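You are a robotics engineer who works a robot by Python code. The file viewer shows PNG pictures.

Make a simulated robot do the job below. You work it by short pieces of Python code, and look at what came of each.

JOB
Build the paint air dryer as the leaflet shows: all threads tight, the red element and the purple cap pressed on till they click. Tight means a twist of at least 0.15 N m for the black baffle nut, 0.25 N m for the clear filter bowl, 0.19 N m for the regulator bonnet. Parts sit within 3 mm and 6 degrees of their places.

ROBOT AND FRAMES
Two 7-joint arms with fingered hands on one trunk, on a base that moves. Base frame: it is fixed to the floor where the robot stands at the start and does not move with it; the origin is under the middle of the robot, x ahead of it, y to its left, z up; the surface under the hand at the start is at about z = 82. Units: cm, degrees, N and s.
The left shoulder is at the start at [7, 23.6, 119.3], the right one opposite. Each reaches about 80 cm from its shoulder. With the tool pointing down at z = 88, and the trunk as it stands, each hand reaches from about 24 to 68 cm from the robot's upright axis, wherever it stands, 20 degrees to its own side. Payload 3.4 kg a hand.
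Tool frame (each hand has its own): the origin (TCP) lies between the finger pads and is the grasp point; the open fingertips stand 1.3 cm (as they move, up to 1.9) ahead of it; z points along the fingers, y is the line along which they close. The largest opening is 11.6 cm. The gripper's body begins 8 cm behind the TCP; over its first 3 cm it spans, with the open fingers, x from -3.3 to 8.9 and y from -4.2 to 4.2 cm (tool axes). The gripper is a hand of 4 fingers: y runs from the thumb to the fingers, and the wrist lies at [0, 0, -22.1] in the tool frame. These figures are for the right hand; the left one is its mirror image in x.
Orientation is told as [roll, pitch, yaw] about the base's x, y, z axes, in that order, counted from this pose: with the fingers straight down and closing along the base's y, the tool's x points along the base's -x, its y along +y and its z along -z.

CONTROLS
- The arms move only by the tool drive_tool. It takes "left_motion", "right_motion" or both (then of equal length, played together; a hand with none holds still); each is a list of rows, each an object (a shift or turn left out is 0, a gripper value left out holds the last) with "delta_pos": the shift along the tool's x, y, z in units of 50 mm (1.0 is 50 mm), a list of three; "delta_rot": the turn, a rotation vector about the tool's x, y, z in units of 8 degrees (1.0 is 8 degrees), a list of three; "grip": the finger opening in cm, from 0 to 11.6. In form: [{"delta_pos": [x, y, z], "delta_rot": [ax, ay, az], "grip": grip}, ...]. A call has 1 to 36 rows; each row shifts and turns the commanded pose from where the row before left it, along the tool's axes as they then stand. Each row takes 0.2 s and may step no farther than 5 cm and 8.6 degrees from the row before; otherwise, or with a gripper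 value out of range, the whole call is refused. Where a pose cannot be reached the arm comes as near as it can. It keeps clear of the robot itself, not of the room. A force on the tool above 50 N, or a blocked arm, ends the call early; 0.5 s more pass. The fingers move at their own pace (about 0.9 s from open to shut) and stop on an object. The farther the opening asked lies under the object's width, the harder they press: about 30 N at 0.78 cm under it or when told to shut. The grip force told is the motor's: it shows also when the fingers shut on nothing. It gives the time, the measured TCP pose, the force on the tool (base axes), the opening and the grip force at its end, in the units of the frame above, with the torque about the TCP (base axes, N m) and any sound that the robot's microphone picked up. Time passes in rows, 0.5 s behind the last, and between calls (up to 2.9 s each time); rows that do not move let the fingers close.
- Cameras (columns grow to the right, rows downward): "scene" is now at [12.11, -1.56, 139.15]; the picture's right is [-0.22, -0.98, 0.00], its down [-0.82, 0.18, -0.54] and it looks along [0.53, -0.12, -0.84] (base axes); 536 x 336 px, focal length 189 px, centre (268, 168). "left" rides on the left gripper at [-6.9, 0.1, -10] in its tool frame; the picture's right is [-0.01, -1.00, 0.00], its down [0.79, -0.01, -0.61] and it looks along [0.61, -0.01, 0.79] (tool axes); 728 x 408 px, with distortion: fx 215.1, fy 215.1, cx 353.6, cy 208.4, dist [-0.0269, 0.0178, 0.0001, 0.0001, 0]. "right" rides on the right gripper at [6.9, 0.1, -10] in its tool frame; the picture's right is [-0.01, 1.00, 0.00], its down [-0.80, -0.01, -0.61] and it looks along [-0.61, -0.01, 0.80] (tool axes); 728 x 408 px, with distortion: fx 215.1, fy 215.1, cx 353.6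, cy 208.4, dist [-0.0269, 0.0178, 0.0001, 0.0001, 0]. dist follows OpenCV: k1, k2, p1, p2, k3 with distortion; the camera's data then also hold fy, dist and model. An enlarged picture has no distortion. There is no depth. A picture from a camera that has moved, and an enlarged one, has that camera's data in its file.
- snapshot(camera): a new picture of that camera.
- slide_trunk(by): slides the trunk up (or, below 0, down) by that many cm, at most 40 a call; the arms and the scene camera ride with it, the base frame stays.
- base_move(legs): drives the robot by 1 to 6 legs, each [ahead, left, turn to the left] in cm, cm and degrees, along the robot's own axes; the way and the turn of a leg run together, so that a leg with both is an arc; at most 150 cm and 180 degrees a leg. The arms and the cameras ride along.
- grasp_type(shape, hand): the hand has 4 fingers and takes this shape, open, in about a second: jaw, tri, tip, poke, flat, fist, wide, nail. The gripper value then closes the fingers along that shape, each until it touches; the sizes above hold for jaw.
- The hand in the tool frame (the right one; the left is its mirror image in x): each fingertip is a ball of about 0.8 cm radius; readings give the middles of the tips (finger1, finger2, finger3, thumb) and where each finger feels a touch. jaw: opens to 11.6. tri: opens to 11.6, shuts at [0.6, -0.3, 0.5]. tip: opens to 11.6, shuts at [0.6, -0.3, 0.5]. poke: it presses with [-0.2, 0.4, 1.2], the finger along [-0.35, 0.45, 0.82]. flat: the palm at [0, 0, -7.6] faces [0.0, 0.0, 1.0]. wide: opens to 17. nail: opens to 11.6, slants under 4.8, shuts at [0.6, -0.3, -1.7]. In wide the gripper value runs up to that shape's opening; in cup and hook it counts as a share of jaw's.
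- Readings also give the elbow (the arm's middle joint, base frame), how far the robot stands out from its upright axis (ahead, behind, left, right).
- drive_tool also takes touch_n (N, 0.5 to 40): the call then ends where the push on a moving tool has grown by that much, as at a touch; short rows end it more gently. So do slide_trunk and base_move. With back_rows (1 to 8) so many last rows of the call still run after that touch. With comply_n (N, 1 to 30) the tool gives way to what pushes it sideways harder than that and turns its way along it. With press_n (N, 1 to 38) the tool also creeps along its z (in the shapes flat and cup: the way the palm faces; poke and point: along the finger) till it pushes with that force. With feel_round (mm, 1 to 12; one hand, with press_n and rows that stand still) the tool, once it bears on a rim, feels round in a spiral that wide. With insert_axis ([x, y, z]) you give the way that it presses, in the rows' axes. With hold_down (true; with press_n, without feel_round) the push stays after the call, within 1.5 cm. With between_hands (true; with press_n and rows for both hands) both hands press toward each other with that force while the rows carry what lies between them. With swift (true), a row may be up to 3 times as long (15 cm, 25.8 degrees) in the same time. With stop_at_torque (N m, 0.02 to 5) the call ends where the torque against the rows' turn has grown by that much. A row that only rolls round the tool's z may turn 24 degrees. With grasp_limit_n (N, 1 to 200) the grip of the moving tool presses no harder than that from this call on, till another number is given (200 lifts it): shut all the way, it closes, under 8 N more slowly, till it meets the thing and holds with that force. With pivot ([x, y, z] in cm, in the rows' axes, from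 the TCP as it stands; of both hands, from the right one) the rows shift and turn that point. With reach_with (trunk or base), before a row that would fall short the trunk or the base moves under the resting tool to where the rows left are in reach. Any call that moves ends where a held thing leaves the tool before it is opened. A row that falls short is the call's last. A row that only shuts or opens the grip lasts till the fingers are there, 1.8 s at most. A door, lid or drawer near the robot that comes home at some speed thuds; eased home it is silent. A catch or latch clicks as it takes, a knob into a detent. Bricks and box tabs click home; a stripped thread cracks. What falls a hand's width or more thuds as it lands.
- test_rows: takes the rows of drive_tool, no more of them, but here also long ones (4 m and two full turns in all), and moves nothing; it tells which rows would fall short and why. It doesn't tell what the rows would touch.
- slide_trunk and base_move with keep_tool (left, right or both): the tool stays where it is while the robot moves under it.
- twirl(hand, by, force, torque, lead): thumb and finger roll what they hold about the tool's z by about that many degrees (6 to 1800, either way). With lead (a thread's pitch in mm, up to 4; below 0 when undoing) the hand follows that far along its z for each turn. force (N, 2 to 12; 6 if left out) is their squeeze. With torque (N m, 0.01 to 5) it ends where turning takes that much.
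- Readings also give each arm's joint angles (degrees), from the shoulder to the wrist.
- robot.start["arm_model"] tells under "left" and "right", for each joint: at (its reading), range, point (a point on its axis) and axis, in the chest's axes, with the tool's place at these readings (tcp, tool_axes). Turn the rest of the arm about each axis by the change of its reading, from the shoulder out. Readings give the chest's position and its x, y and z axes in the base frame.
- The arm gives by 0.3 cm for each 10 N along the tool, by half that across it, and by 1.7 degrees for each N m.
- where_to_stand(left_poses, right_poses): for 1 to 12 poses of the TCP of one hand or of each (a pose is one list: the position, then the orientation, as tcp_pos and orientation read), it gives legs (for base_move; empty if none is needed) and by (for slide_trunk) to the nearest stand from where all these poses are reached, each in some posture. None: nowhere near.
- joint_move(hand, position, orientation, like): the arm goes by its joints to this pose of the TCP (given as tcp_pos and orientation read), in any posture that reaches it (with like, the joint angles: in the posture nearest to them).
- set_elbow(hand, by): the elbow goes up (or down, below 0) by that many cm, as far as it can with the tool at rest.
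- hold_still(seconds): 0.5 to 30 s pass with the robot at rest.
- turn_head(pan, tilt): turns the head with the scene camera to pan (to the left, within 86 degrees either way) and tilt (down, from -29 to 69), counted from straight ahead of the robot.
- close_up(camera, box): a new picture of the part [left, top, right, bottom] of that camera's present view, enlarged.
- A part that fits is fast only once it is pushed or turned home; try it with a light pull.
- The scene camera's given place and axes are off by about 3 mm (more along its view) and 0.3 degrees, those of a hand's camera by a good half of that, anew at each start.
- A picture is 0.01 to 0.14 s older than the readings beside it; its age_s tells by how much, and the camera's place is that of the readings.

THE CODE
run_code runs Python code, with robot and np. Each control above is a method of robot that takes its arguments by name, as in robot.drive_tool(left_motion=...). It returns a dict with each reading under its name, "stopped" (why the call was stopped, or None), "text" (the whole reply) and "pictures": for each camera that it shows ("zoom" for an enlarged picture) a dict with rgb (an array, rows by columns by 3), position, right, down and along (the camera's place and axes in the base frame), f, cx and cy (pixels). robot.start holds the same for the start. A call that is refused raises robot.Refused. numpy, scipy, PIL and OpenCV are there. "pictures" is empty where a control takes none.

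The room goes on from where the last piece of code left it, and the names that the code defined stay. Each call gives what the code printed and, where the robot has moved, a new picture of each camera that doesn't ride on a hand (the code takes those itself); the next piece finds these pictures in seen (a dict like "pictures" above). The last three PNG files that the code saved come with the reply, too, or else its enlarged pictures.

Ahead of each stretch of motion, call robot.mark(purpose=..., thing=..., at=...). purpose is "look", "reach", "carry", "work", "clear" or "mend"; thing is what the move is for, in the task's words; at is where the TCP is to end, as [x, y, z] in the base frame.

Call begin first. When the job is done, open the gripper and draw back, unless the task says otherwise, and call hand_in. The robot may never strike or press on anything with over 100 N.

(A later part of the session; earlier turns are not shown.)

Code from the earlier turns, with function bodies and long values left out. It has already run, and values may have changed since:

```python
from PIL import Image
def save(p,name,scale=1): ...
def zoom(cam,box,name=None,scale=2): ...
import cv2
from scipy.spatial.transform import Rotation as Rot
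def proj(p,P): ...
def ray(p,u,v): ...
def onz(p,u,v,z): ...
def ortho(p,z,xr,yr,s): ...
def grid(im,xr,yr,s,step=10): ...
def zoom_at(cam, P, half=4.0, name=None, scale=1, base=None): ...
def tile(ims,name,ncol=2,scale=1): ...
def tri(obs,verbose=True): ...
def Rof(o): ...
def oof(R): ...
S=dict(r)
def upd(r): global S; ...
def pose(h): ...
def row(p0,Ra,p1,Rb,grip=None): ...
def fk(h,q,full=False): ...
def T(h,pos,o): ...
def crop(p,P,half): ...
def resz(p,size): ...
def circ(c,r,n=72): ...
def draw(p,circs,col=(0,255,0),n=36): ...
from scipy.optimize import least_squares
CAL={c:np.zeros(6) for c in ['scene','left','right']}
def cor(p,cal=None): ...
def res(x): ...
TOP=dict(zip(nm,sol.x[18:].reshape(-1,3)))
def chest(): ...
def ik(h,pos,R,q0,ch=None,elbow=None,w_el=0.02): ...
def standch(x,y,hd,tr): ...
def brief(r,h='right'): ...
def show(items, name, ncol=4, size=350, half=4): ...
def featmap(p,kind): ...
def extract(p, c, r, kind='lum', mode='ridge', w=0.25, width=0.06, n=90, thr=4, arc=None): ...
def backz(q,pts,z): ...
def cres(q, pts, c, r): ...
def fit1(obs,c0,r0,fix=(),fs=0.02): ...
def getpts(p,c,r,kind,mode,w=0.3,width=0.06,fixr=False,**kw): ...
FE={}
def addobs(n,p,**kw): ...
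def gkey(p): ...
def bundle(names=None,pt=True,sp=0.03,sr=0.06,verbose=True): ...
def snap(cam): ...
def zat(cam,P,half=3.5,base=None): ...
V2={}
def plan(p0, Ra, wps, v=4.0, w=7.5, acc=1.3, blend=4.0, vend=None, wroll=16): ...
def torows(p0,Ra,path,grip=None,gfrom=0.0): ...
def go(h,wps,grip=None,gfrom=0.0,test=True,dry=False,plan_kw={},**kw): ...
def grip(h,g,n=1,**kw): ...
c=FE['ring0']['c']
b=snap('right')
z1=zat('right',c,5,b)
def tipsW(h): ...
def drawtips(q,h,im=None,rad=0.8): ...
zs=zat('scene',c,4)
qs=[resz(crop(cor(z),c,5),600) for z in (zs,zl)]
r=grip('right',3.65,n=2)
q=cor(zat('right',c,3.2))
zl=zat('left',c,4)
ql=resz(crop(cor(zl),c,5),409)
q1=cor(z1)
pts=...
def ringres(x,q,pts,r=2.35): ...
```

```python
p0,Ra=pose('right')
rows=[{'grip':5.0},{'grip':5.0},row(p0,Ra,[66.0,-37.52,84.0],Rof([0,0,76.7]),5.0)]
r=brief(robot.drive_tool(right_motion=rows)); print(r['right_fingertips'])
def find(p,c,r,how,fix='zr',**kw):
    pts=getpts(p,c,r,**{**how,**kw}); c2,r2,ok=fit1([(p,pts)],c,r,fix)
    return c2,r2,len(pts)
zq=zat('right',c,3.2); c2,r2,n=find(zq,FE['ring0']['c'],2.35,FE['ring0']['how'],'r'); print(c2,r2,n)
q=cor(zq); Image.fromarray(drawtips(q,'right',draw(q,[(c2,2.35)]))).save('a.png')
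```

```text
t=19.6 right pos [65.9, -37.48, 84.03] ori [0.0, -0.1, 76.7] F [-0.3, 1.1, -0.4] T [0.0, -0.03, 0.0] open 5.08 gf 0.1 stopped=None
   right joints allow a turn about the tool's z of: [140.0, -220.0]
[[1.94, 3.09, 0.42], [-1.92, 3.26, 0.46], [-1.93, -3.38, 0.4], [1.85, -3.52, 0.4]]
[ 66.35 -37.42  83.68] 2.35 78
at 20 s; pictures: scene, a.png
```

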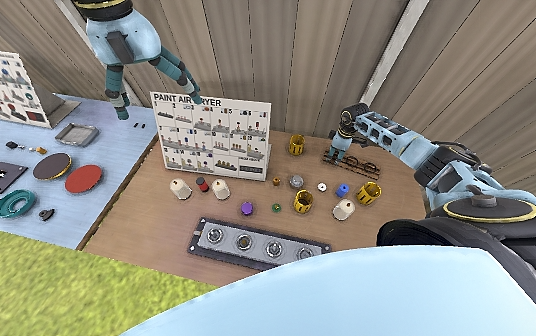

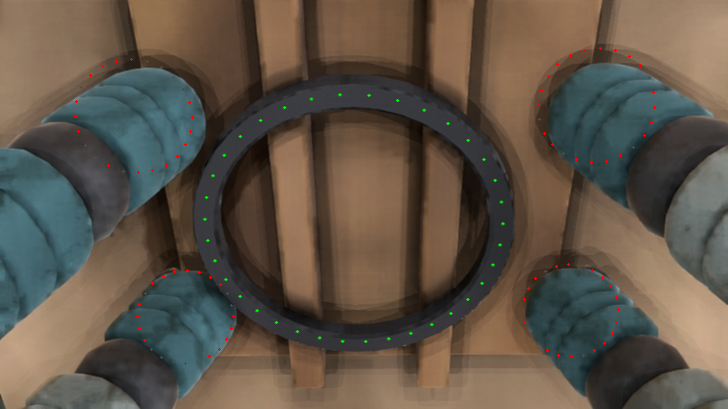

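```python
robot.mark(purpose='reach',thing='O-ring',at=[66.33,-37.42,84.0])
p0,Ra=pose('right')
rows=[row(p0,Ra,[66.3,-37.42,84.0],Rof([0,0,76.7])),{},{'grip':3.5},{'grip':3.5}]
r=brief(robot.drive_tool(right_motion=rows,grasp_limit_n=2)); print(r['right_fingertips'])
def fit5(p,c,r,how,tilt=(0,0),iters=(0.45,0.2,0.12)):
    # 5-DOF fit of a circle of known radius in one or more views
    ps=p if isinstance(p,list) else [p]; x=np.r_[c,tilt].astype(float)
    for w in iters:
        obs=[]
        for pp in ps:
            q=cor(pp); Rr=Rot.from_rotvec([x[3],x[4],0],degrees=True).as_matrix()
            q2=dict(q); q2['position']=Rr.T@(q['position']-x[:3])
            for k in ('right','down','along'): q2[k]=Rr.T@q[k]
            pts=extract(q2,[0,0,0],r,**{**how,'w':w})
            if len(pts): obs.append((q,pts))
        def f(x):
            Rr=Rot.from_rotvec([x[3],x[4],0],degrees=True).as_matrix(); o=[]
            for q,pts in obs:
                q2=dict(q); q2['position']=Rr.T@(q['position']-x[:3])
                for k in ('right','down','along'): q2[k]=Rr.T@q[k]
                o.append(cres(q2,pts,np.zeros(3),r))
            return np.concatenate(o)
        s=least_squares(f,x,loss='cauchy',f_scale=max(0.02,w/6),x_scale=[.1,.1,.1,3,3]); x=s.x
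    return x,int((np.abs(s.fun)<0.04).sum())
def draw5(q,x,r,im=None):
    im=q['rgb'].copy() if im is None else im
    Rr=Rot.from_rotvec([x[3],x[4],0],degrees=True).as_matrix()
    for u,v in proj(q,x[:3]+circ([0,0,0],r,36)@Rr.T): cv2.circle(im,(int(round((u-.5)*16)),int(round((v-.5)*16))),16,(0,255,0),-1,cv2.LINE_AA,4)
    return im
def intool(h,P):
    p,R=pose(h); return R.T@(np.array(P)-p)
zq=zat('right',c,3.2); x,n=fit5(zq,c2,2.35,FE['ring0']['how']); print(x,n,intool('right',x[:3]))
q=cor(zq); Image.fromarray(drawtips(q,'right',draw5(q,x,2.35))).save('a.png')
```

```text
t=21.7 right pos [66.34, -37.46, 84.06] ori [0.1, -0.1, 76.7] F [-0.3, 0.0, -0.3] T [0.0, -0.01, -0.05] open 3.23 gf 0.3 stopped=None
   right_mean force: [-0.09, -0.02, -0.15]
   right_touch: [[1.43, 1.68, 0.45], [-1.45, 1.66, 0.45], [-1.39, -1.91, 0.52], [1.41, -1.86, 0.39]]
   right joints allow a turn about the tool's z of: [130.0, -220.0]
[[1.93, 2.25, 0.46], [-1.84, 2.32, 0.53], [-1.86, -2.39, 0.44], [1.84, -2.44, 0.46]]
[ 66.51 -36.61  82.03  12.98  -2.31] 61 [-0.87  0.02  2.03]
at 22 s; pictures: scene, a.png
```

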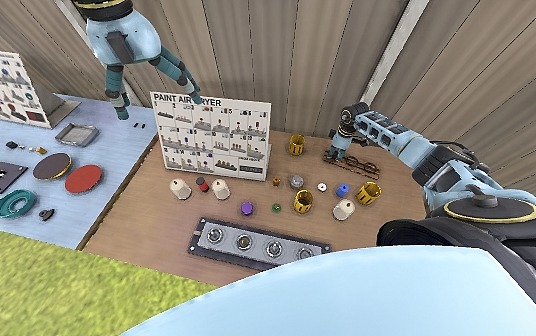

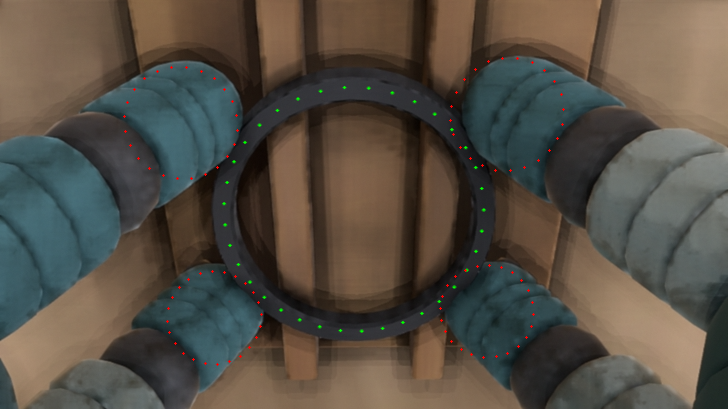

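```python
robot.mark(purpose='carry',thing='O-ring',at=[23.1,-0.4,88.5])
r=go('right',[([66.34,-37.46,88],76.7),([65.5,-36,102],78)],plan_kw=dict(v=3,acc=0.6,vend=1.3))
print(r['right_fingertips'])
b=snap('right'); save(b,'a.png',1.5)
zb=zat('right',[72,12,83],12,b); save(zb,'b.png',2)
```

```text
t=24.2 right pos [65.48, -35.82, 102.1] ori [-0.1, 0.4, 77.5] F [-0.5, 0.5, 0.6] T [0.01, -0.02, 0.03] open 3.48 gf 0.2 stopped=None
   right joints allow a turn about the tool's z of: [120.0, -230.0]
[[1.91, 2.41, 0.36], [-1.92, 2.4, 0.53], [-1.97, -2.39, 0.39], [1.85, -2.55, 0.39]]
at 24 s; pictures: scene, a.png, b.png
```

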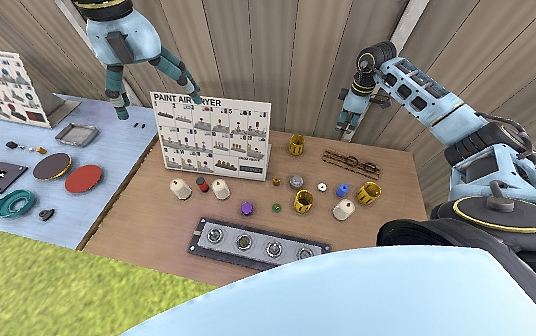

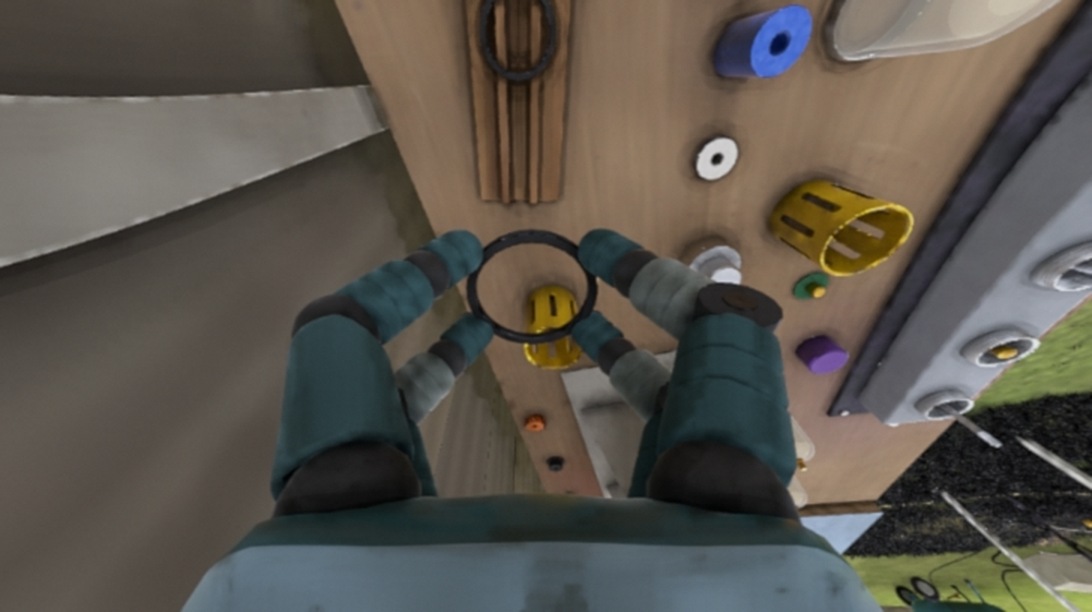

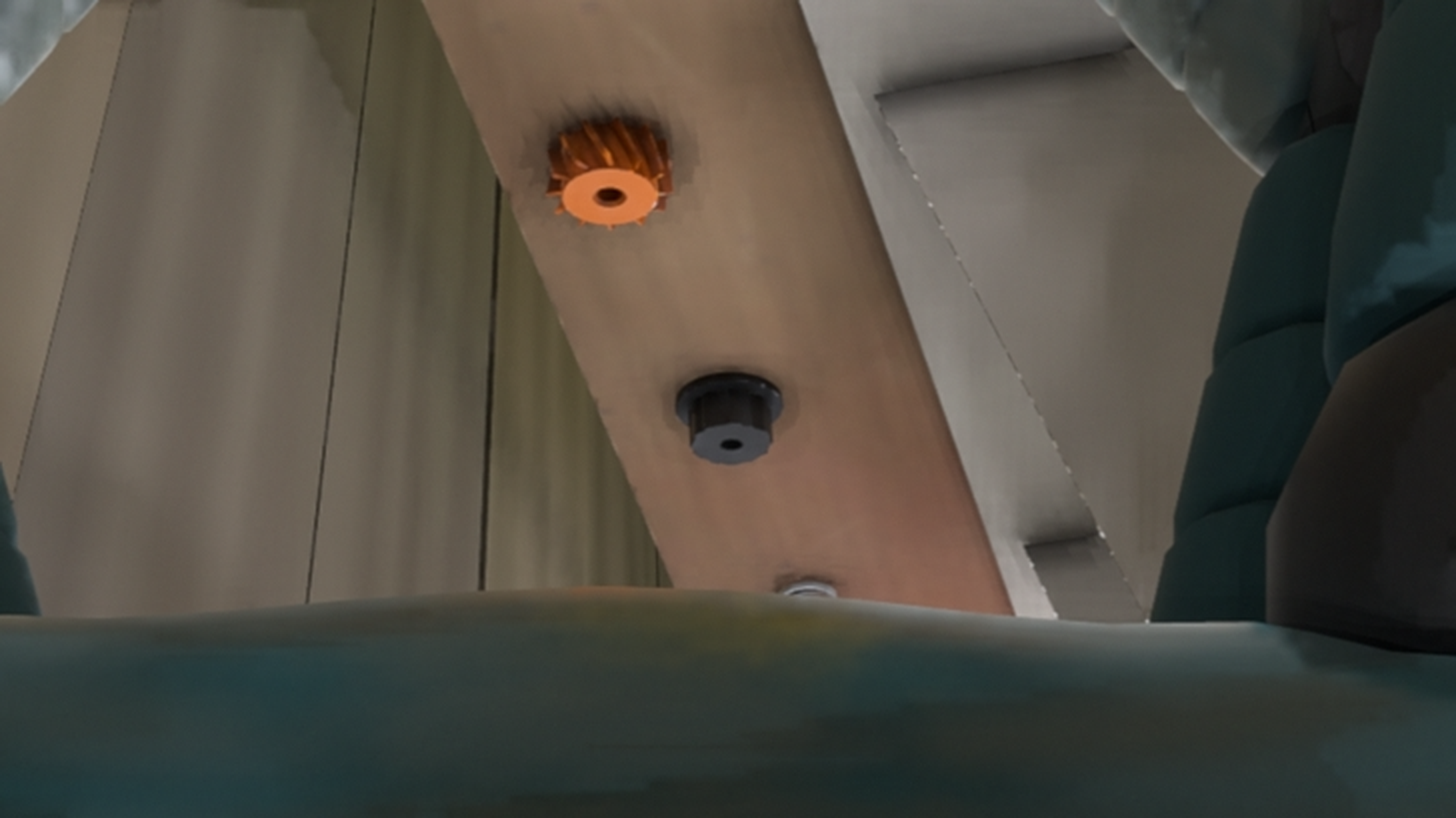

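```python
qb=cor(zb)
print('vane',onz(qb,305,98,83.6),tri([(qb,305,98),(cor(V2['vane']),347,154)]),'nut',onz(qb,365.5,222,84.0),'spring base',onz(qb,405,298,82.0))
V3={'back':zb}
for n in ['white','guardA','ring1','port0','port1']:
    V3[n]=zat('right',FE[n]['c'],3.5,b); print(n,addobs(n,V3[n]))
p,R=pose('right'); cr=p+R@[0,0,0.4]
zq=zat('right',cr,3.2,b); x,n=fit5(zq,cr,2.35,FE['ring0']['how']); print(x,n,intool('right',x[:3]))
q=cor(zq); Image.fromarray(drawtips(q,'right',draw(q,[(cr,2.35)]))).save('a.png')
bundle(verbose=False); print(CAL['right'],[FE['port%d'%i]['c'] for i in range(4)])
c=FE['port0']['c']
go('right',[([c[0]+3,c[1]-2.6,99],90),([c[0],c[1],96],90),([c[0],c[1],90.5],90)],dry=True)
```

```text
[72.95 -0.09 83.17] [[0.02, -0.0, 0.0], [-0.02, 0.0, -0.0]]
vane [72.8  -0.71 83.6 ] [72.95 -0.09 83.17] nut [71.89 11.57 84.  ] spring base [71.64 26.27 82.  ]
white 90
guardA 87
ring1 62
port0 86
port1 90
[ 65.4  -35.73 101.51   1.61  -0.03] 52 [-0.08  0.1   0.59]
[-0.13 -0.27  0.04  0.04  0.11  0.06] [array([23.1 , -0.41, 88.34]), array([23.1 , -9.91, 88.34]), array([ 23.1 , -19.41,  88.37]), array([ 23.09, -28.9 ,  88.38])]
19 every row is in reach
right fingertips at the last pose, as now bent (base frame): [[20.5, -2.6, 90.1], [20.5, 1.2, 90.0], [25.3, 1.2, 90.1], [25.4, -2.5, 90.1]]
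at 24 s; pictures: scene, a.png
```

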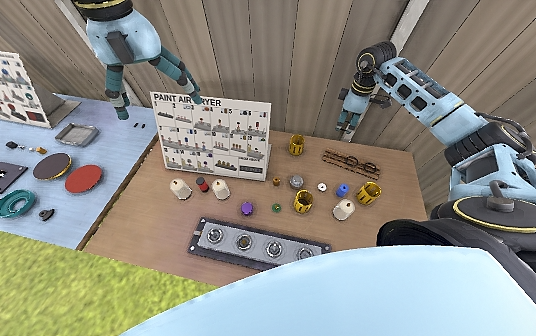

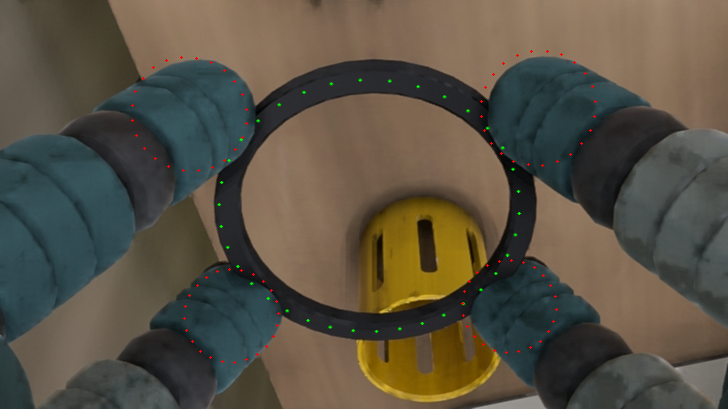

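```python
r=go('right',[([c[0]+3,c[1]-2.6,99],90),([c[0],c[1],96],90),([c[0],c[1],90.5],90)],plan_kw=dict(v=3.6,acc=0.8,vend=0.35))
print(r['right_joint angles'],r['right_elbow'])
b=snap('right'); p,R=pose('right'); cr=p+R@[0,0,0.5]
zq=zat('right',(cr+c)/2,4,b); x,n=fit5(zq,cr,2.35,FE['ring0']['how']); print(x,n,intool('right',x[:3]))
zs=zat('scene',c,4); zl=zat('left',c,4)
q=cor(zq); Image.fromarray(draw(q,[(c,1.92)],im=None) if False else draw5(q,x,2.35,draw(q,[(c,1.92)],(255,0,0)))).save('a.png')
tile([draw5(q,x,2.35,draw(q,[(c,1.92)],(255,0,0))) for q in [resz(crop(cor(z),c+[0,0,1],5),500) for z in (zs,zl)]],'b.png',2)
```

```text
t=27.5 right pos [35.2, -11.1, 99.64] ori [0.1, 0.2, 87.5] F [0.3, -0.8, 0.0] T [0.02, -0.02, 0.04] open 3.49 gf 0.0 stopped=stopped in row 15 (right hand): the held thing left the tool; the commanded pose is now the measured one
   right joints allow a turn about the tool's z of: [60.0, -290.0]
   heard: thud
   stopped in row 15 (right hand): the held thing left the tool; the commanded pose is now the measured one
[59.5, 30.4, -75.5, 119.9, -113.7, 101.1, 116.8] [44.72, -39.42, 117.2]
Traceback (most recent call last):
  File "code39", line 5, in <module>
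    zq=zat('right',(cr+c)/2,4,b); x,n=fit5(zq,cr,2.35,FE['ring0']['how']); print(x,n,intool('right',x[:3]))
                                      ~~~~^^^^^^^^^^^^^^^^^^^^^^^^^^^^^^^
  File "code36", line 24, in fit5
    s=least_squares(f,x,loss='cauchy',f_scale=max(0.02,w/6),x_scale=[.1,.1,.1,3,3]); x=s.x
  File "code36", line 23, in f
    return np.concatenate(o)
           ~~~~~~~~~~~~~~^^^
ValueError: need at least one array to concatenate
at 28 s; pictures: scene, 349_zoom.png
```

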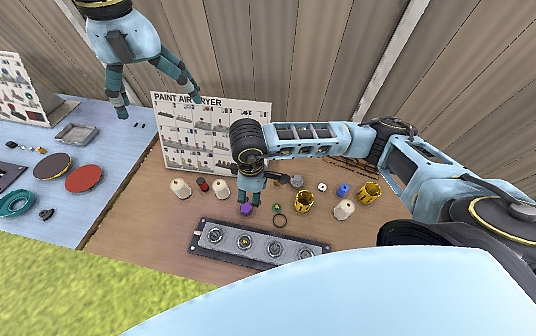

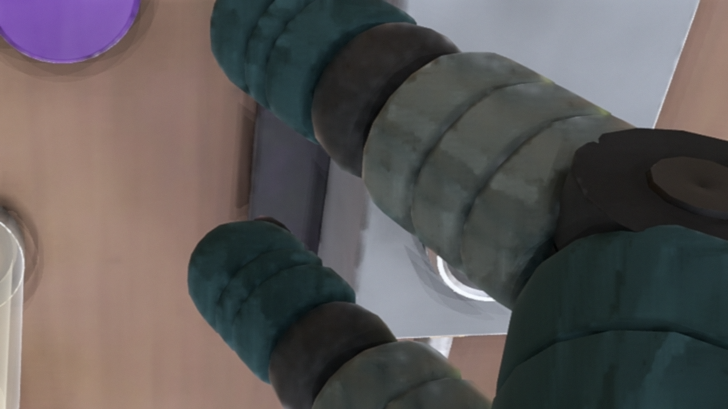

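```python
bs=snap('scene'); g=onz(cor(bs),280,220,82.2); print(g)
zs=zat('scene',g,6,bs); zl=zat('left',g,6); b=snap('right'); zr=zat('right',g,6,b)
obs=[(z,getpts(z,g,2.35,**FE['ring0']['how'])) for z in (zs,zl,zr)]; print([len(o[1]) for o in obs])
cg,rg,_=fit1(obs,g,2.35,'r'); print(cg)
show([(z,g+[2,0,0],[(cg,2.35),(TOP['green']-[0,0,0.15],0.6)],7) for z in (zs,zl,zr)],'a.png',3,480)
save(b,'b.png',1.3)
```

```text
[ 33.89 -19.47  82.2 ]
[90, 36, 65]
[ 33.59 -19.42  82.51]
at 28 s; pictures: a.png, b.png
```

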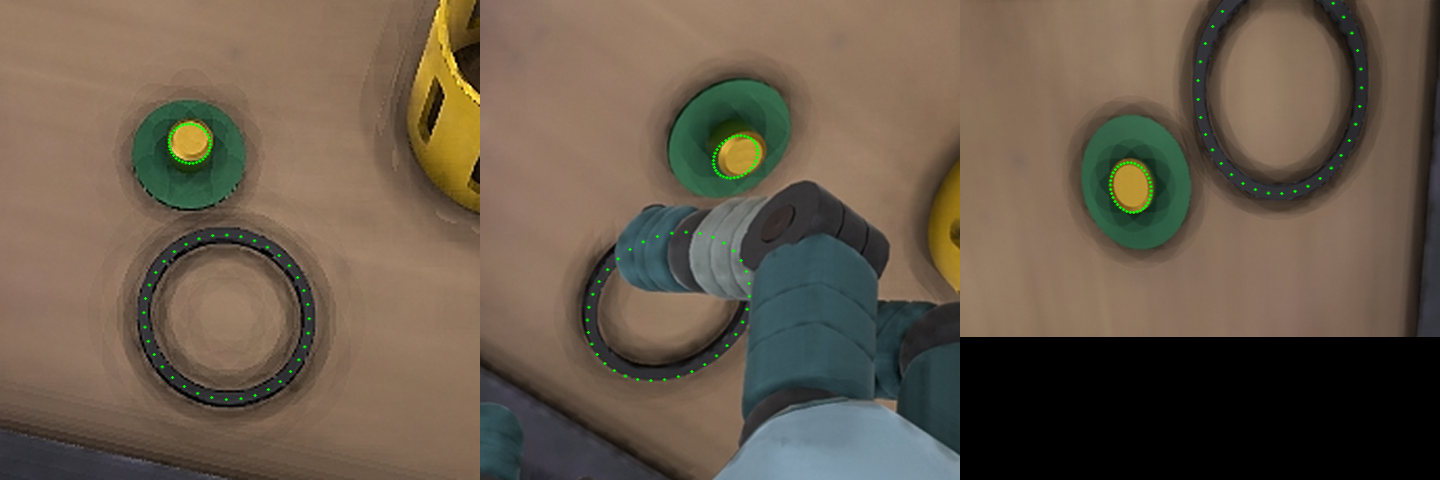

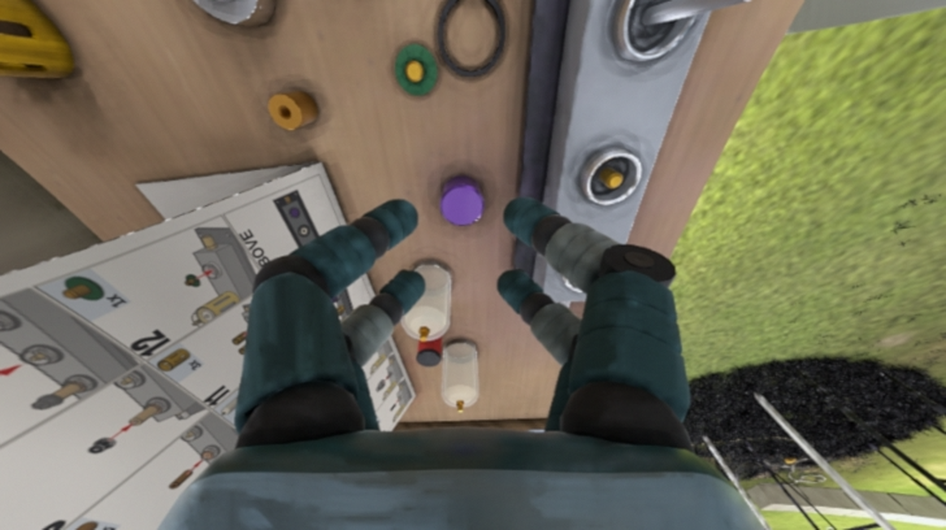

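```python
robot.mark(purpose='mend',thing='dropped O-ring',at=[33.6,-19.4,83])
for n in ['port1','port2']:
    print(addobs(n,zat('right',FE[n]['c'],3.5,b)))
r=brief(robot.grasp_type(shape='nail',hand='right')); print(r['right_fingertips'])
go('right',[([33.6,-19.4,93],170)],dry=True)
go('right',[([33.6,-19.4,93],20)],dry=True)
go('right',[([33.6,-19.4,93],60)],dry=True)
save(snap('right'),'a.png',1.3)
```

```text
83
48
t=28.9 right pos [35.23, -10.91, 99.58] ori [0.1, 0.3, 87.4] F [0.3, 0.1, 0.4] T [0.0, 0.02, -0.03] open 11.52 gf 0.1 stopped=None
[[1.91, 6.34, 0.51], [-1.92, 6.49, 0.49], [-1.91, -6.18, 0.62], [1.81, -6.52, 0.52]]
14 every row is in reach
right fingertips at the last pose, as now bent (base frame): [[34.3, -26.2, 92.4], [30.5, -25.6, 92.4], [32.7, -13.1, 92.4], [36.4, -13.5, 92.5]]
12 every row is in reach
right fingertips at the last pose, as now bent (base frame): [[29.5, -14.2, 92.4], [33.1, -12.8, 92.5], [37.4, -24.7, 92.3], [34.0, -26.2, 92.4]]
7 every row is in reach
right fingertips at the last pose, as now bent (base frame): [[27.0, -18.0, 92.4], [28.8, -14.6, 92.5], [39.8, -21.0, 92.4], [38.2, -24.3, 92.5]]
at 29 s; pictures: scene, a.png
```

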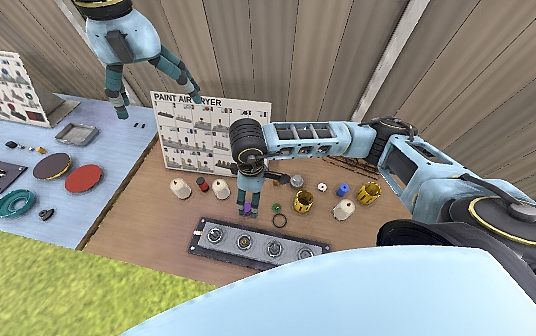

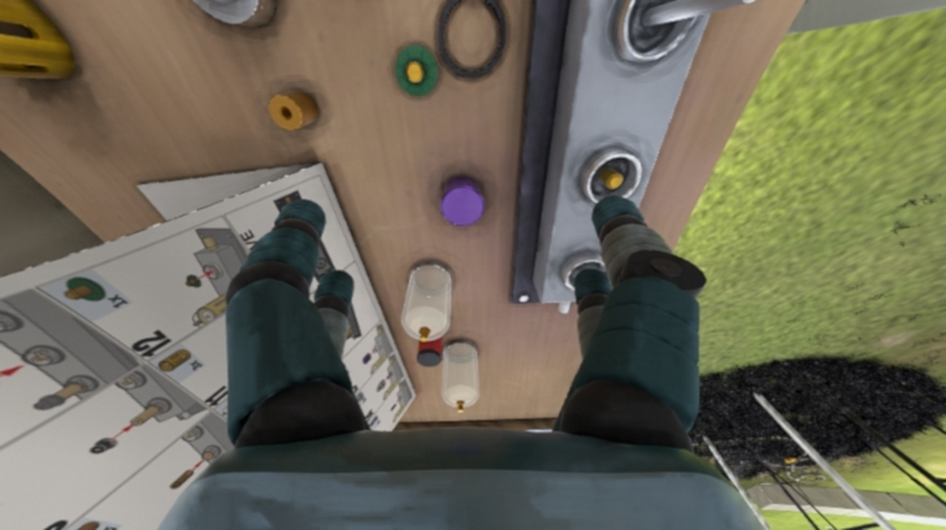

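```python
r=go('right',[([33.0,-19.4,93],178),([33.0,-19.4,88],180)],grip=5.6,plan_kw=dict(v=4,w=8))
print(r['right_fingertips'],r['right_joint angles'])
b=snap('right'); zq=zat('right',cg,5,b); zs=zat('scene',cg+[0,0,6],7); 
q=cor(b); Image.fromarray(drawtips(q,'right',draw(q,[(cg,2.35)]))).resize((1092,612)).save('a.png')
q=cor(zs); Image.fromarray(drawtips(q,'right',draw(q,[(cg,2.35)]))).resize((1072,672)).save('b.png')
```

```text
t=32.8 right pos [32.87, -19.31, 87.81] ori [0.1, 0.4, -180.1] F [-0.3, -0.5, -0.4] T [-0.04, -0.02, -0.01] open 5.58 gf 0.1 stopped=None
   right joints allow a turn about the tool's z of: [180.0, -220.0]
[[1.94, 3.43, -0.92], [-1.86, 3.48, -0.89], [-1.89, -3.47, -0.9], [1.81, -3.52, -0.91]] [56.0, 45.2, -97.8, 126.6, -129.3, 80.4, 27.0]
at 33 s; pictures: scene, a.png, b.png
```

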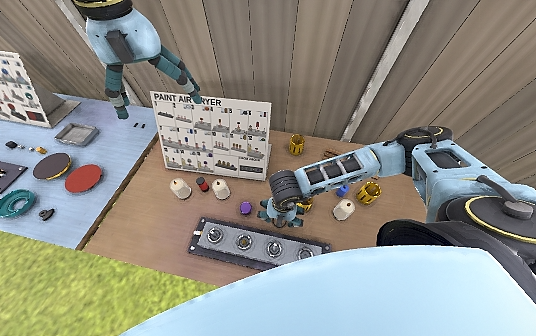

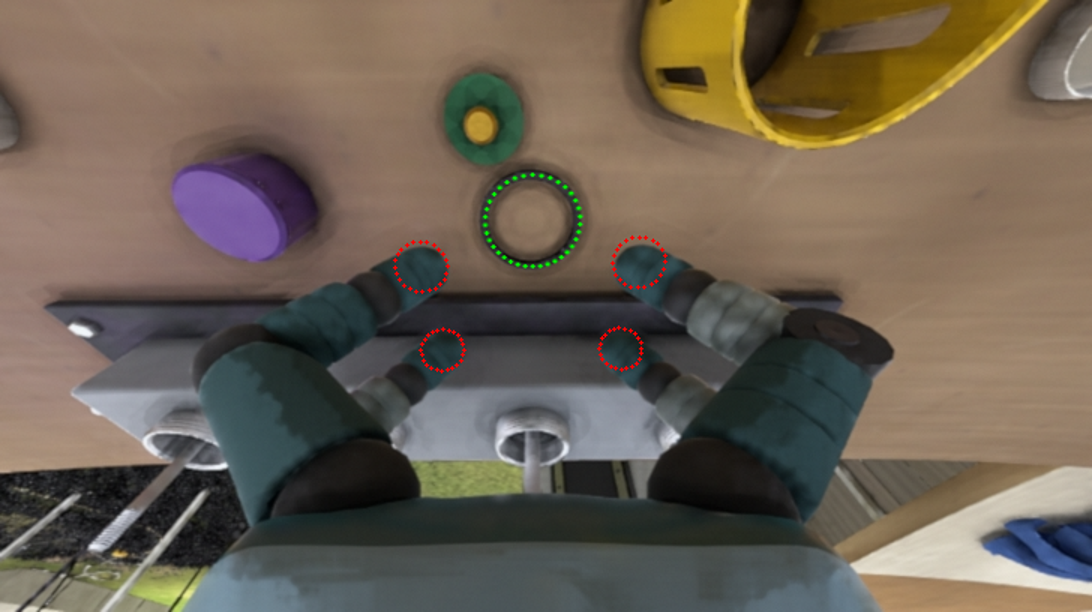

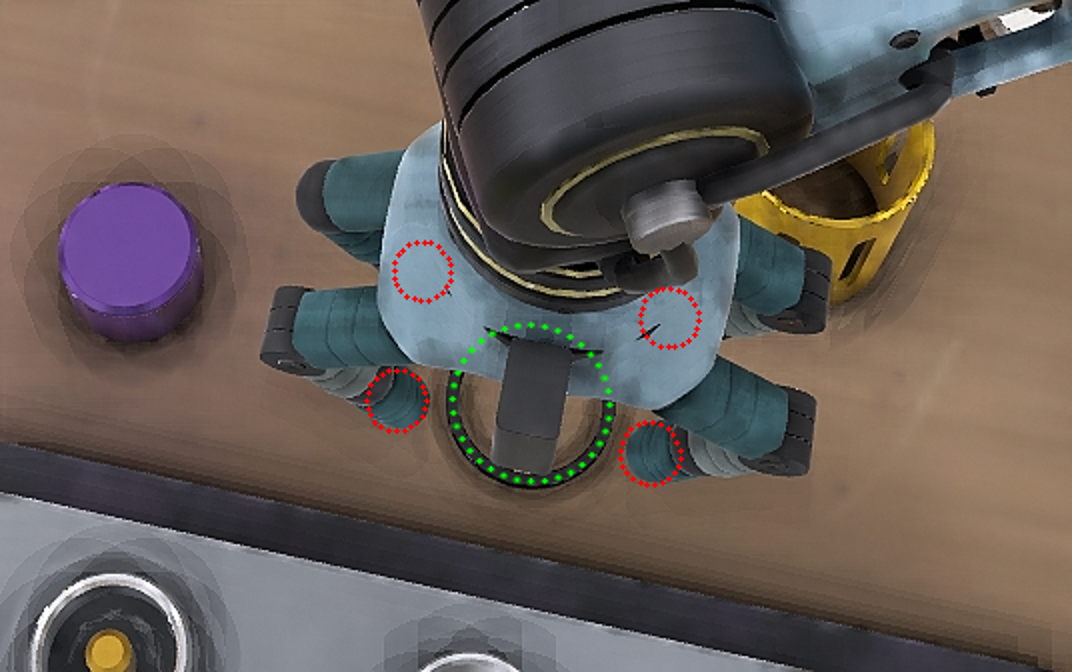

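```python
FE['ringT']=dict(c=cg.copy(),r=2.35,how=FE['ring0']['how'],obs=[o for o in obs if len(o[1])>50])
print(addobs('ringT',zq))
for n in ['port2','port0']: print(addobs(n,zat('right',FE[n]['c'],3.0,b),w=0.15))
bundle(); cg=FE['ringT']['c']
```

```text
90
56
69
scene [-0.48 -0.13 -0.41  0.09  0.29  0.18] sd [0.07 0.12 0.12 0.08 0.06 0.08]
left [ 0.03 -0.03 -0.17  0.05  0.16  0.2 ] sd [0.07 0.1  0.12 0.09 0.08 0.07]
right [-0.08 -0.28  0.02  0.02  0.07  0.04] sd [0.03 0.09 0.11 0.06 0.05 0.05]
port0 [23.05 -0.4  88.32  1.91] sd [0.04 0.03 0.14 0.01] 8
port1 [23.05 -9.9  88.31  1.92] sd [0.03 0.03 0.14 0.01] 8
port2 [ 23.05 -19.4   88.33   1.93] sd [0.03 0.03 0.14 0.01] 7
port3 [ 23.05 -28.9   88.35   1.92] sd [0.03 0.04 0.15 0.01] 4
ring0 [ 65.97 -37.54  83.7    2.35] sd [0.03 0.03 0.14 0.01] 5
ring1 [ 64.23 -44.82  83.72   2.34] sd [0.03 0.04 0.15 0.01] 5
ring2 [ 62.49 -52.11  83.73   2.34] sd [0.05 0.06 0.16 0.01] 3
white [ 49.94 -33.44  82.89   1.59] sd [0.03 0.03 0.14 0.01] 9
guardA [ 41.09 -26.53  89.01   2.82] sd [0.03 0.02 0.14 0.01] 7
ringT [ 33.57 -19.37  82.37   2.34] sd [0.03 0.03 0.16 0.01] 3
chi2/block 1.6667003415140749 group rms [0.02 0.02 0.02 0.03 0.05 0.03]
at 33 s; pictures: 372_zoom.png, 373_zoom.png
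```

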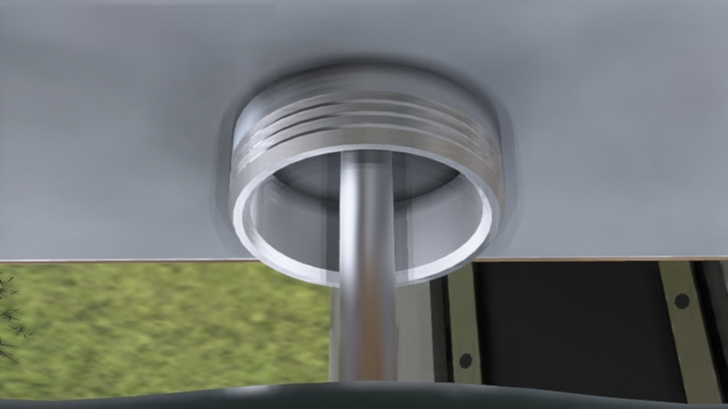

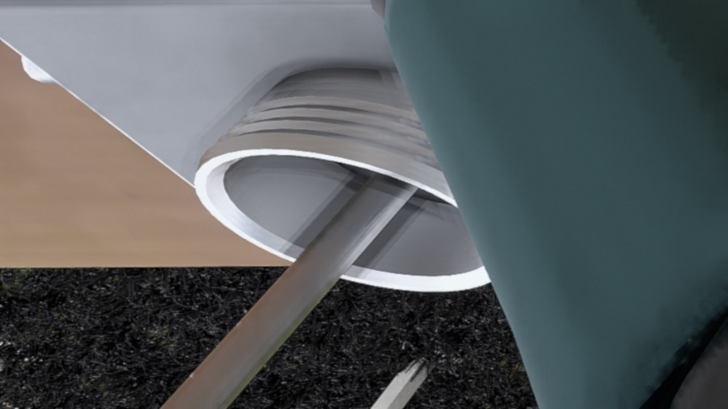

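```python
r=go('right',[([cg[0],cg[1],85],180),([cg[0],cg[1],82.5],180)],grip=4.8,plan_kw=dict(v=2,vend=0.5))
print(r['right_fingertips'])
r=brief(robot.drive_tool(right_motion=[{}]*4,press_n=3)); print(r['right_fingertips'])
zq=zat('right',cg,4.5); q=cor(zq); Image.fromarray(drawtips(q,'right',draw(q,[(cg,2.35)]))).resize((1092,612)).save('a.png')
```

```text
t=35.0 right pos [33.66, -19.49, 82.67] ori [-0.2, -0.4, -179.9] F [-0.3, 0.1, 0.2] T [0.0, 0.0, -0.01] open 4.82 gf 0.2 stopped=None
   right joints allow a turn about the tool's z of: [180.0, -220.0]
[[1.95, 2.93, -1.24], [-1.89, 2.94, -1.33], [-1.91, -2.83, -1.35], [1.98, -2.89, -1.34]]
t=36.1 right pos [33.6, -19.57, 82.3] ori [-0.2, -0.4, -179.9] F [-0.3, -0.1, -0.2] T [0.0, 0.01, 0.0] open 4.82 gf 0.1 stopped=None
   right_mean force: [0.09, -0.15, 0.15]
   right joints allow a turn about the tool's z of: [180.0, -220.0]
[[1.95, 2.93, -1.24], [-1.89, 2.94, -1.33], [-1.91, -2.83, -1.35], [1.98, -2.89, -1.34]]
at 36 s; pictures: scene, a.png
```

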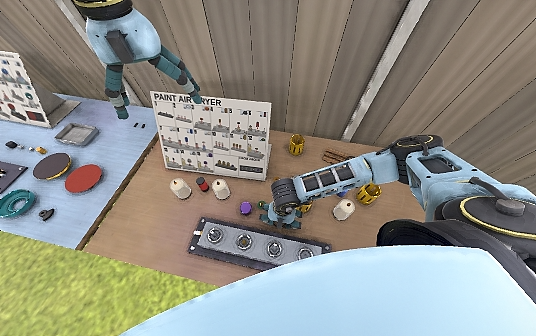

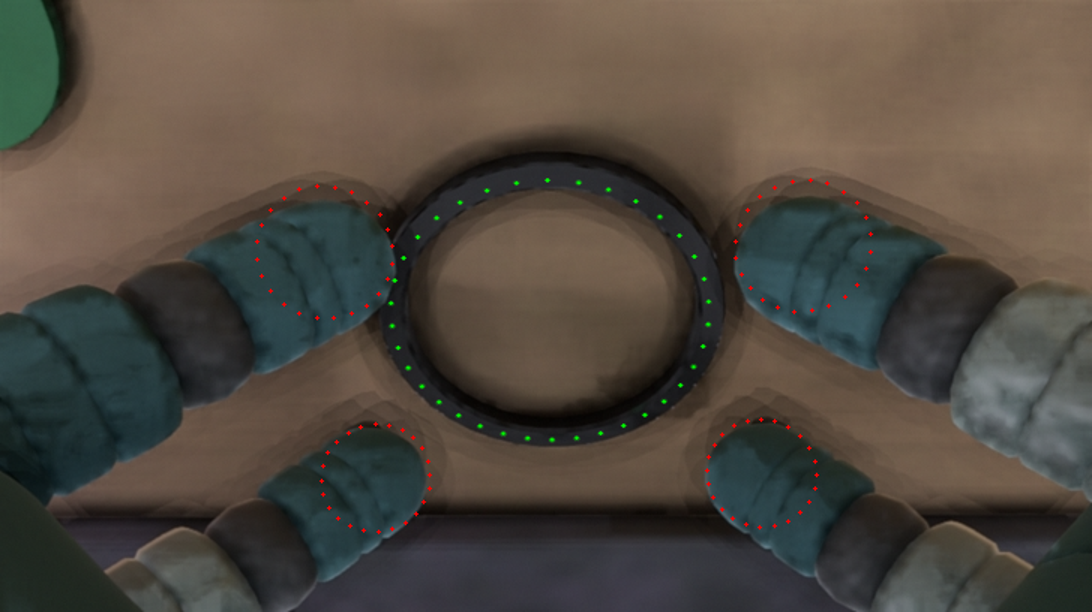

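```python
CMD={h:pose(h) for h in ('left','right')}
def drive(h,rows,**kw):
    p,R=CMD[h]
    r=robot.drive_tool(**{h+'_motion':rows},**kw); upd(r)
    for w in rows:
        p=p+R@np.array(w.get('delta_pos',[0,0,0]))*5; R=R@Rot.from_rotvec(np.array(w.get('delta_rot',[0,0,0]))*8.,degrees=True).as_matrix()
    pm,Rm=pose(h)
    if r['stopped'] or 'comply_n' in kw or 'feel_round' in kw or 'now the measured' in r['text']: p,R=pm,Rm
    elif 'press_n' in kw: p=p+R[:,2]*((pm-p)@R[:,2])
    CMD[h]=(p,R); brief(r,h)
    e=pm-p
    if np.linalg.norm(e)>0.12: print('   measured-commanded',e)
    return r
def go(h,wps,grip=None,gfrom=0.0,test=True,dry=False,plan_kw={},extra=[],**kw):
    p0,Ra=CMD[h]; path=plan(p0,Ra,wps,**plan_kw); rows=torows(p0,Ra,path,grip,gfrom)+list(extra)
    assert len(rows)<=36,len(rows)
    if test or dry:
        t=robot.test_rows(**{h+'_motion':rows})['text']
        if dry or ('fall short' in t and 'reach_with' not in kw):
            print(len(rows),t.split('\n')[0])
            if not dry: raise RuntimeError('would fall short')
            return
    return drive(h,rows,**kw)
def grip(h,g,n=1,**kw): return drive(h,[{'grip':g}]*n,**kw)
def nopic(): Image.new('RGB',(8,8)).save('n.png')
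p0,Ra=CMD['right']
rows=[row(p0,Ra,[cg[0],cg[1],81.85],Rof([0,0,180]))]+[{}]*7
r=drive('right',rows,press_n=3); print(r['right_fingertips'])
zq=zat('right',cg,4.5); q=cor(zq); Image.fromarray(drawtips(q,'right',draw(q,[(cg,2.35)]))).resize((1092,612)).save('a.png')
```

```text
t=38.2 right pos [33.58, -19.33, 81.66] ori [0.1, 0.0, -180.0] F [0.6, -0.6, 3.5] T [-0.01, 0.03, -0.04] open 4.76 gf 0.1 stopped=None
   right_mean force: [0.15, -0.08, 2.11]
   right_touch: [[1.69, 2.94, -0.42], [-1.95, 2.77, -0.41], [-1.98, -2.76, -0.43], [2.32, -2.9, -0.42]]
   right joints allow a turn about the tool's z of: [180.0, -220.0]
[[1.95, 2.93, -1.24], [-1.89, 2.94, -1.33], [-1.91, -2.83, -1.35], [1.98, -2.98, -1.4]]
at 38 s; pictures: scene, a.png
```

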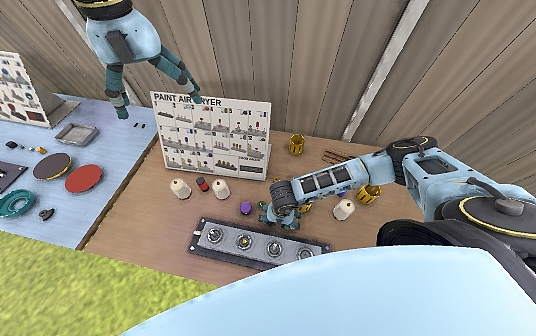

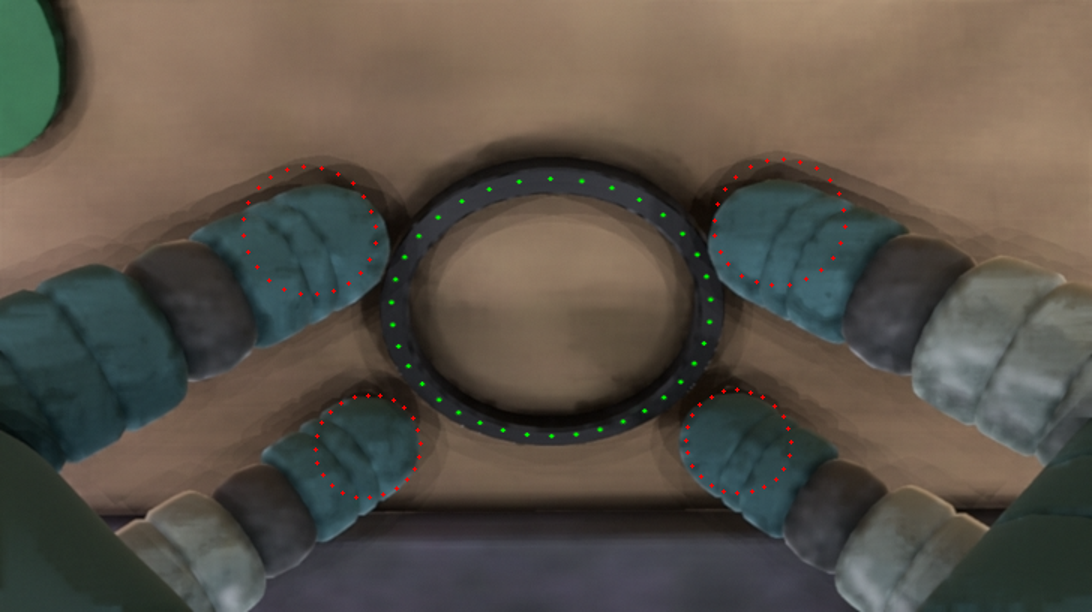

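```python
r=drive('right',[{'grip':3.9}]+[{}]*3,press_n=3,grasp_limit_n=3); print(r['right_fingertips'])
zq=zat('right',cg,4.5); q=cor(zq); Image.fromarray(drawtips(q,'right',draw(q,[(cg,2.35)]))).resize((1092,612)).save('a.png')
zl=zat('left',cg,4); save(zl,'b.png',1.3)
```

```text
t=39.3 right pos [33.63, -19.47, 81.51] ori [0.1, 0.0, -180.0] F [0.2, -0.4, -0.3] T [-0.04, 0.01, -0.01] open 3.75 gf 3.0 stopped=stopped in row 3 (right hand): the held thing left the tool; the commanded pose is now the measured one
   right_mean force: [0.56, -0.33, 1.19]
   right joints allow a turn about the tool's z of: [180.0, -220.0]
   stopped in row 3 (right hand): the held thing left the tool; the commanded pose is now the measured one
[[1.97, 2.49, -1.53], [-1.89, 2.39, -1.51], [-1.86, -2.36, -1.57], [1.88, -2.47, -1.58]]
at 39 s; pictures: scene, a.png, b.png
```

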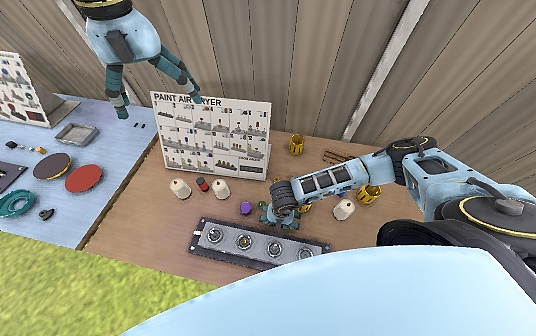

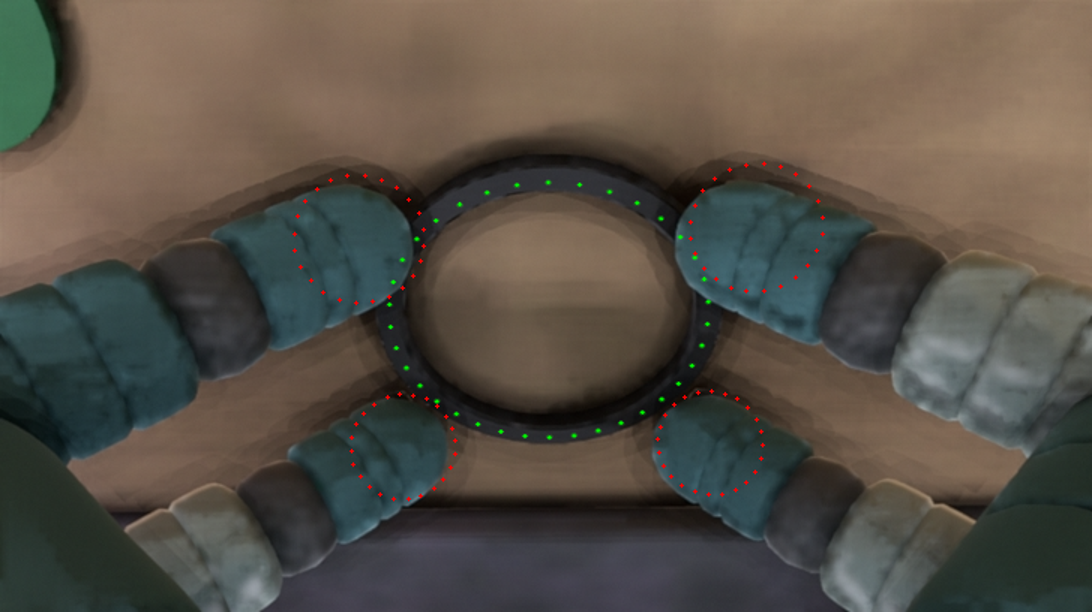

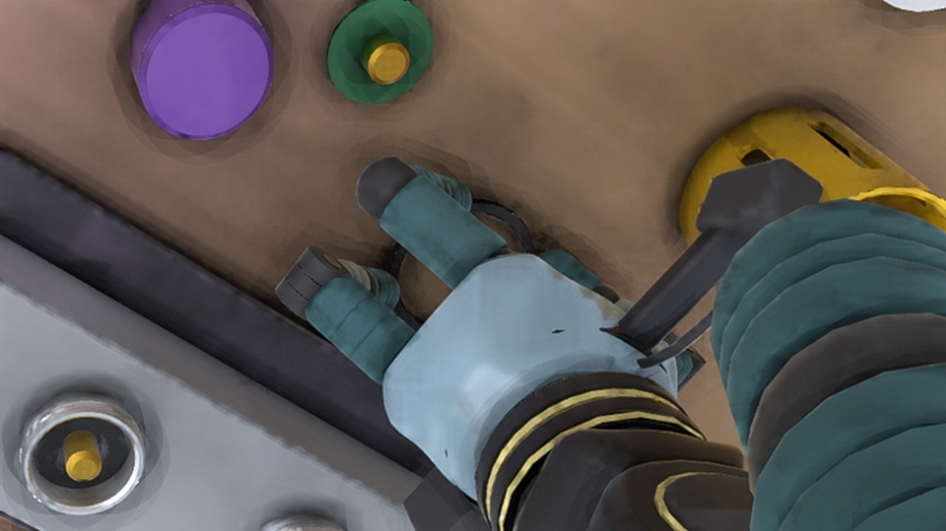

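```python
p0,Ra=CMD['right']
r=drive('right',[row(p0,Ra,[cg[0],cg[1],81.4],Rof([0,0,180]))]+[{}]*3,press_n=3); print(r['right_fingertips'])
r=drive('right',[{'grip':2.9}]+[{}]*2,press_n=3,grasp_limit_n=3); print(r['right_fingertips'])
zq=zat('right',cg,4.5); q=cor(zq); Image.fromarray(drawtips(q,'right',draw(q,[(cg,2.35)]))).resize((1092,612)).save('a.png')
```

```text
t=40.7 right pos [33.6, -19.3, 81.34] ori [0.1, 0.0, -180.0] F [-0.6, -0.4, 3.2] T [0.03, -0.03, -0.01] open 3.76 gf 0.1 stopped=None
   right_mean force: [0.52, -0.17, 3.31]
   right_touch: [[1.6, 2.43, -0.73], [-1.96, 2.46, -0.71], [-1.96, -2.5, -0.67], [2.28, -2.48, -0.74]]
   right joints allow a turn about the tool's z of: [180.0, -220.0]
[[1.82, 2.56, -1.58], [-1.85, 2.64, -1.62], [-1.93, -2.63, -1.66], [1.89, -2.58, -1.6]]
t=41.8 right pos [33.53, -19.1, 81.23] ori [0.1, 0.0, -180.1] F [0.1, 0.0, 1.9] T [0.0, 0.0, 0.01] open 2.92 gf 2.5 stopped=None
   right_mean force: [-0.34, 0.01, 1.72]
   right_touch: [[1.55, 2.01, -1.01], [-1.57, 1.96, -1.05], [-1.62, -1.91, -1.19], [1.54, -1.95, -1.19]]
   right joints allow a turn about the tool's z of: [180.0, -220.0]
   measured-commanded [-0.04  0.27  0.  ]
[[1.98, 2.18, -1.76], [-1.93, 2.24, -1.71], [-1.91, -2.11, -1.79], [1.82, -2.17, -1.8]]
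at 42 s; pictures: scene, a.png
```

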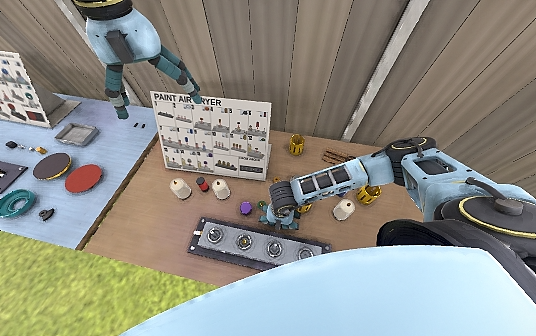

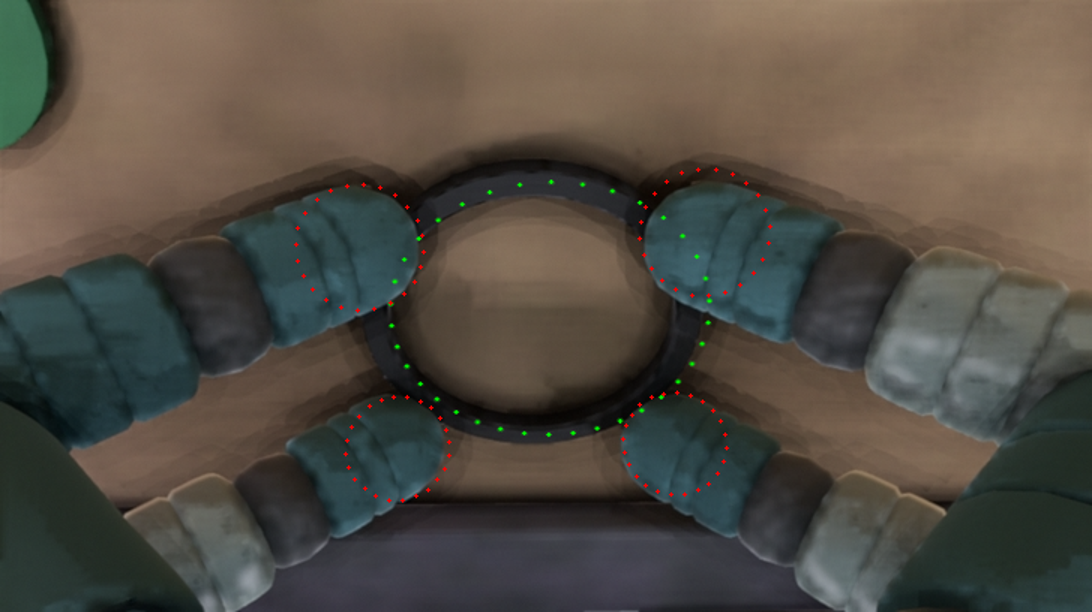

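```python
r=drive('right',[{'grip':2.0}]+[{}]*2,press_n=4,grasp_limit_n=5); print(r['right_fingertips'])
zq=zat('right',cg,4.5); q=cor(zq); Image.fromarray(drawtips(q,'right',draw(q,[(cg,2.35)]))).resize((1092,612)).save('a.png')
```

```text
t=43.4 right pos [33.5, -19.07, 81.18] ori [0.2, 0.0, -180.0] F [-0.6, 0.3, 5.1] T [-0.13, 0.01, 0.07] open 1.97 gf 3.6 stopped=None
   right_mean force: [0.6, -0.28, 5.44]
   right_touch: [[1.9, 1.52, -1.17], [-1.84, 1.67, -1.2], [-1.69, -1.73, -0.89], [1.58, -1.77, -1.07]]
   right joints allow a turn about the tool's z of: [180.0, -220.0]
   measured-commanded [-0.07  0.3   0.  ]
[[1.87, 1.61, -2.03], [-1.83, 1.56, -1.97], [-1.9, -1.69, -1.77], [1.73, -1.81, -1.77]]
at 43 s; pictures: scene, a.png
```

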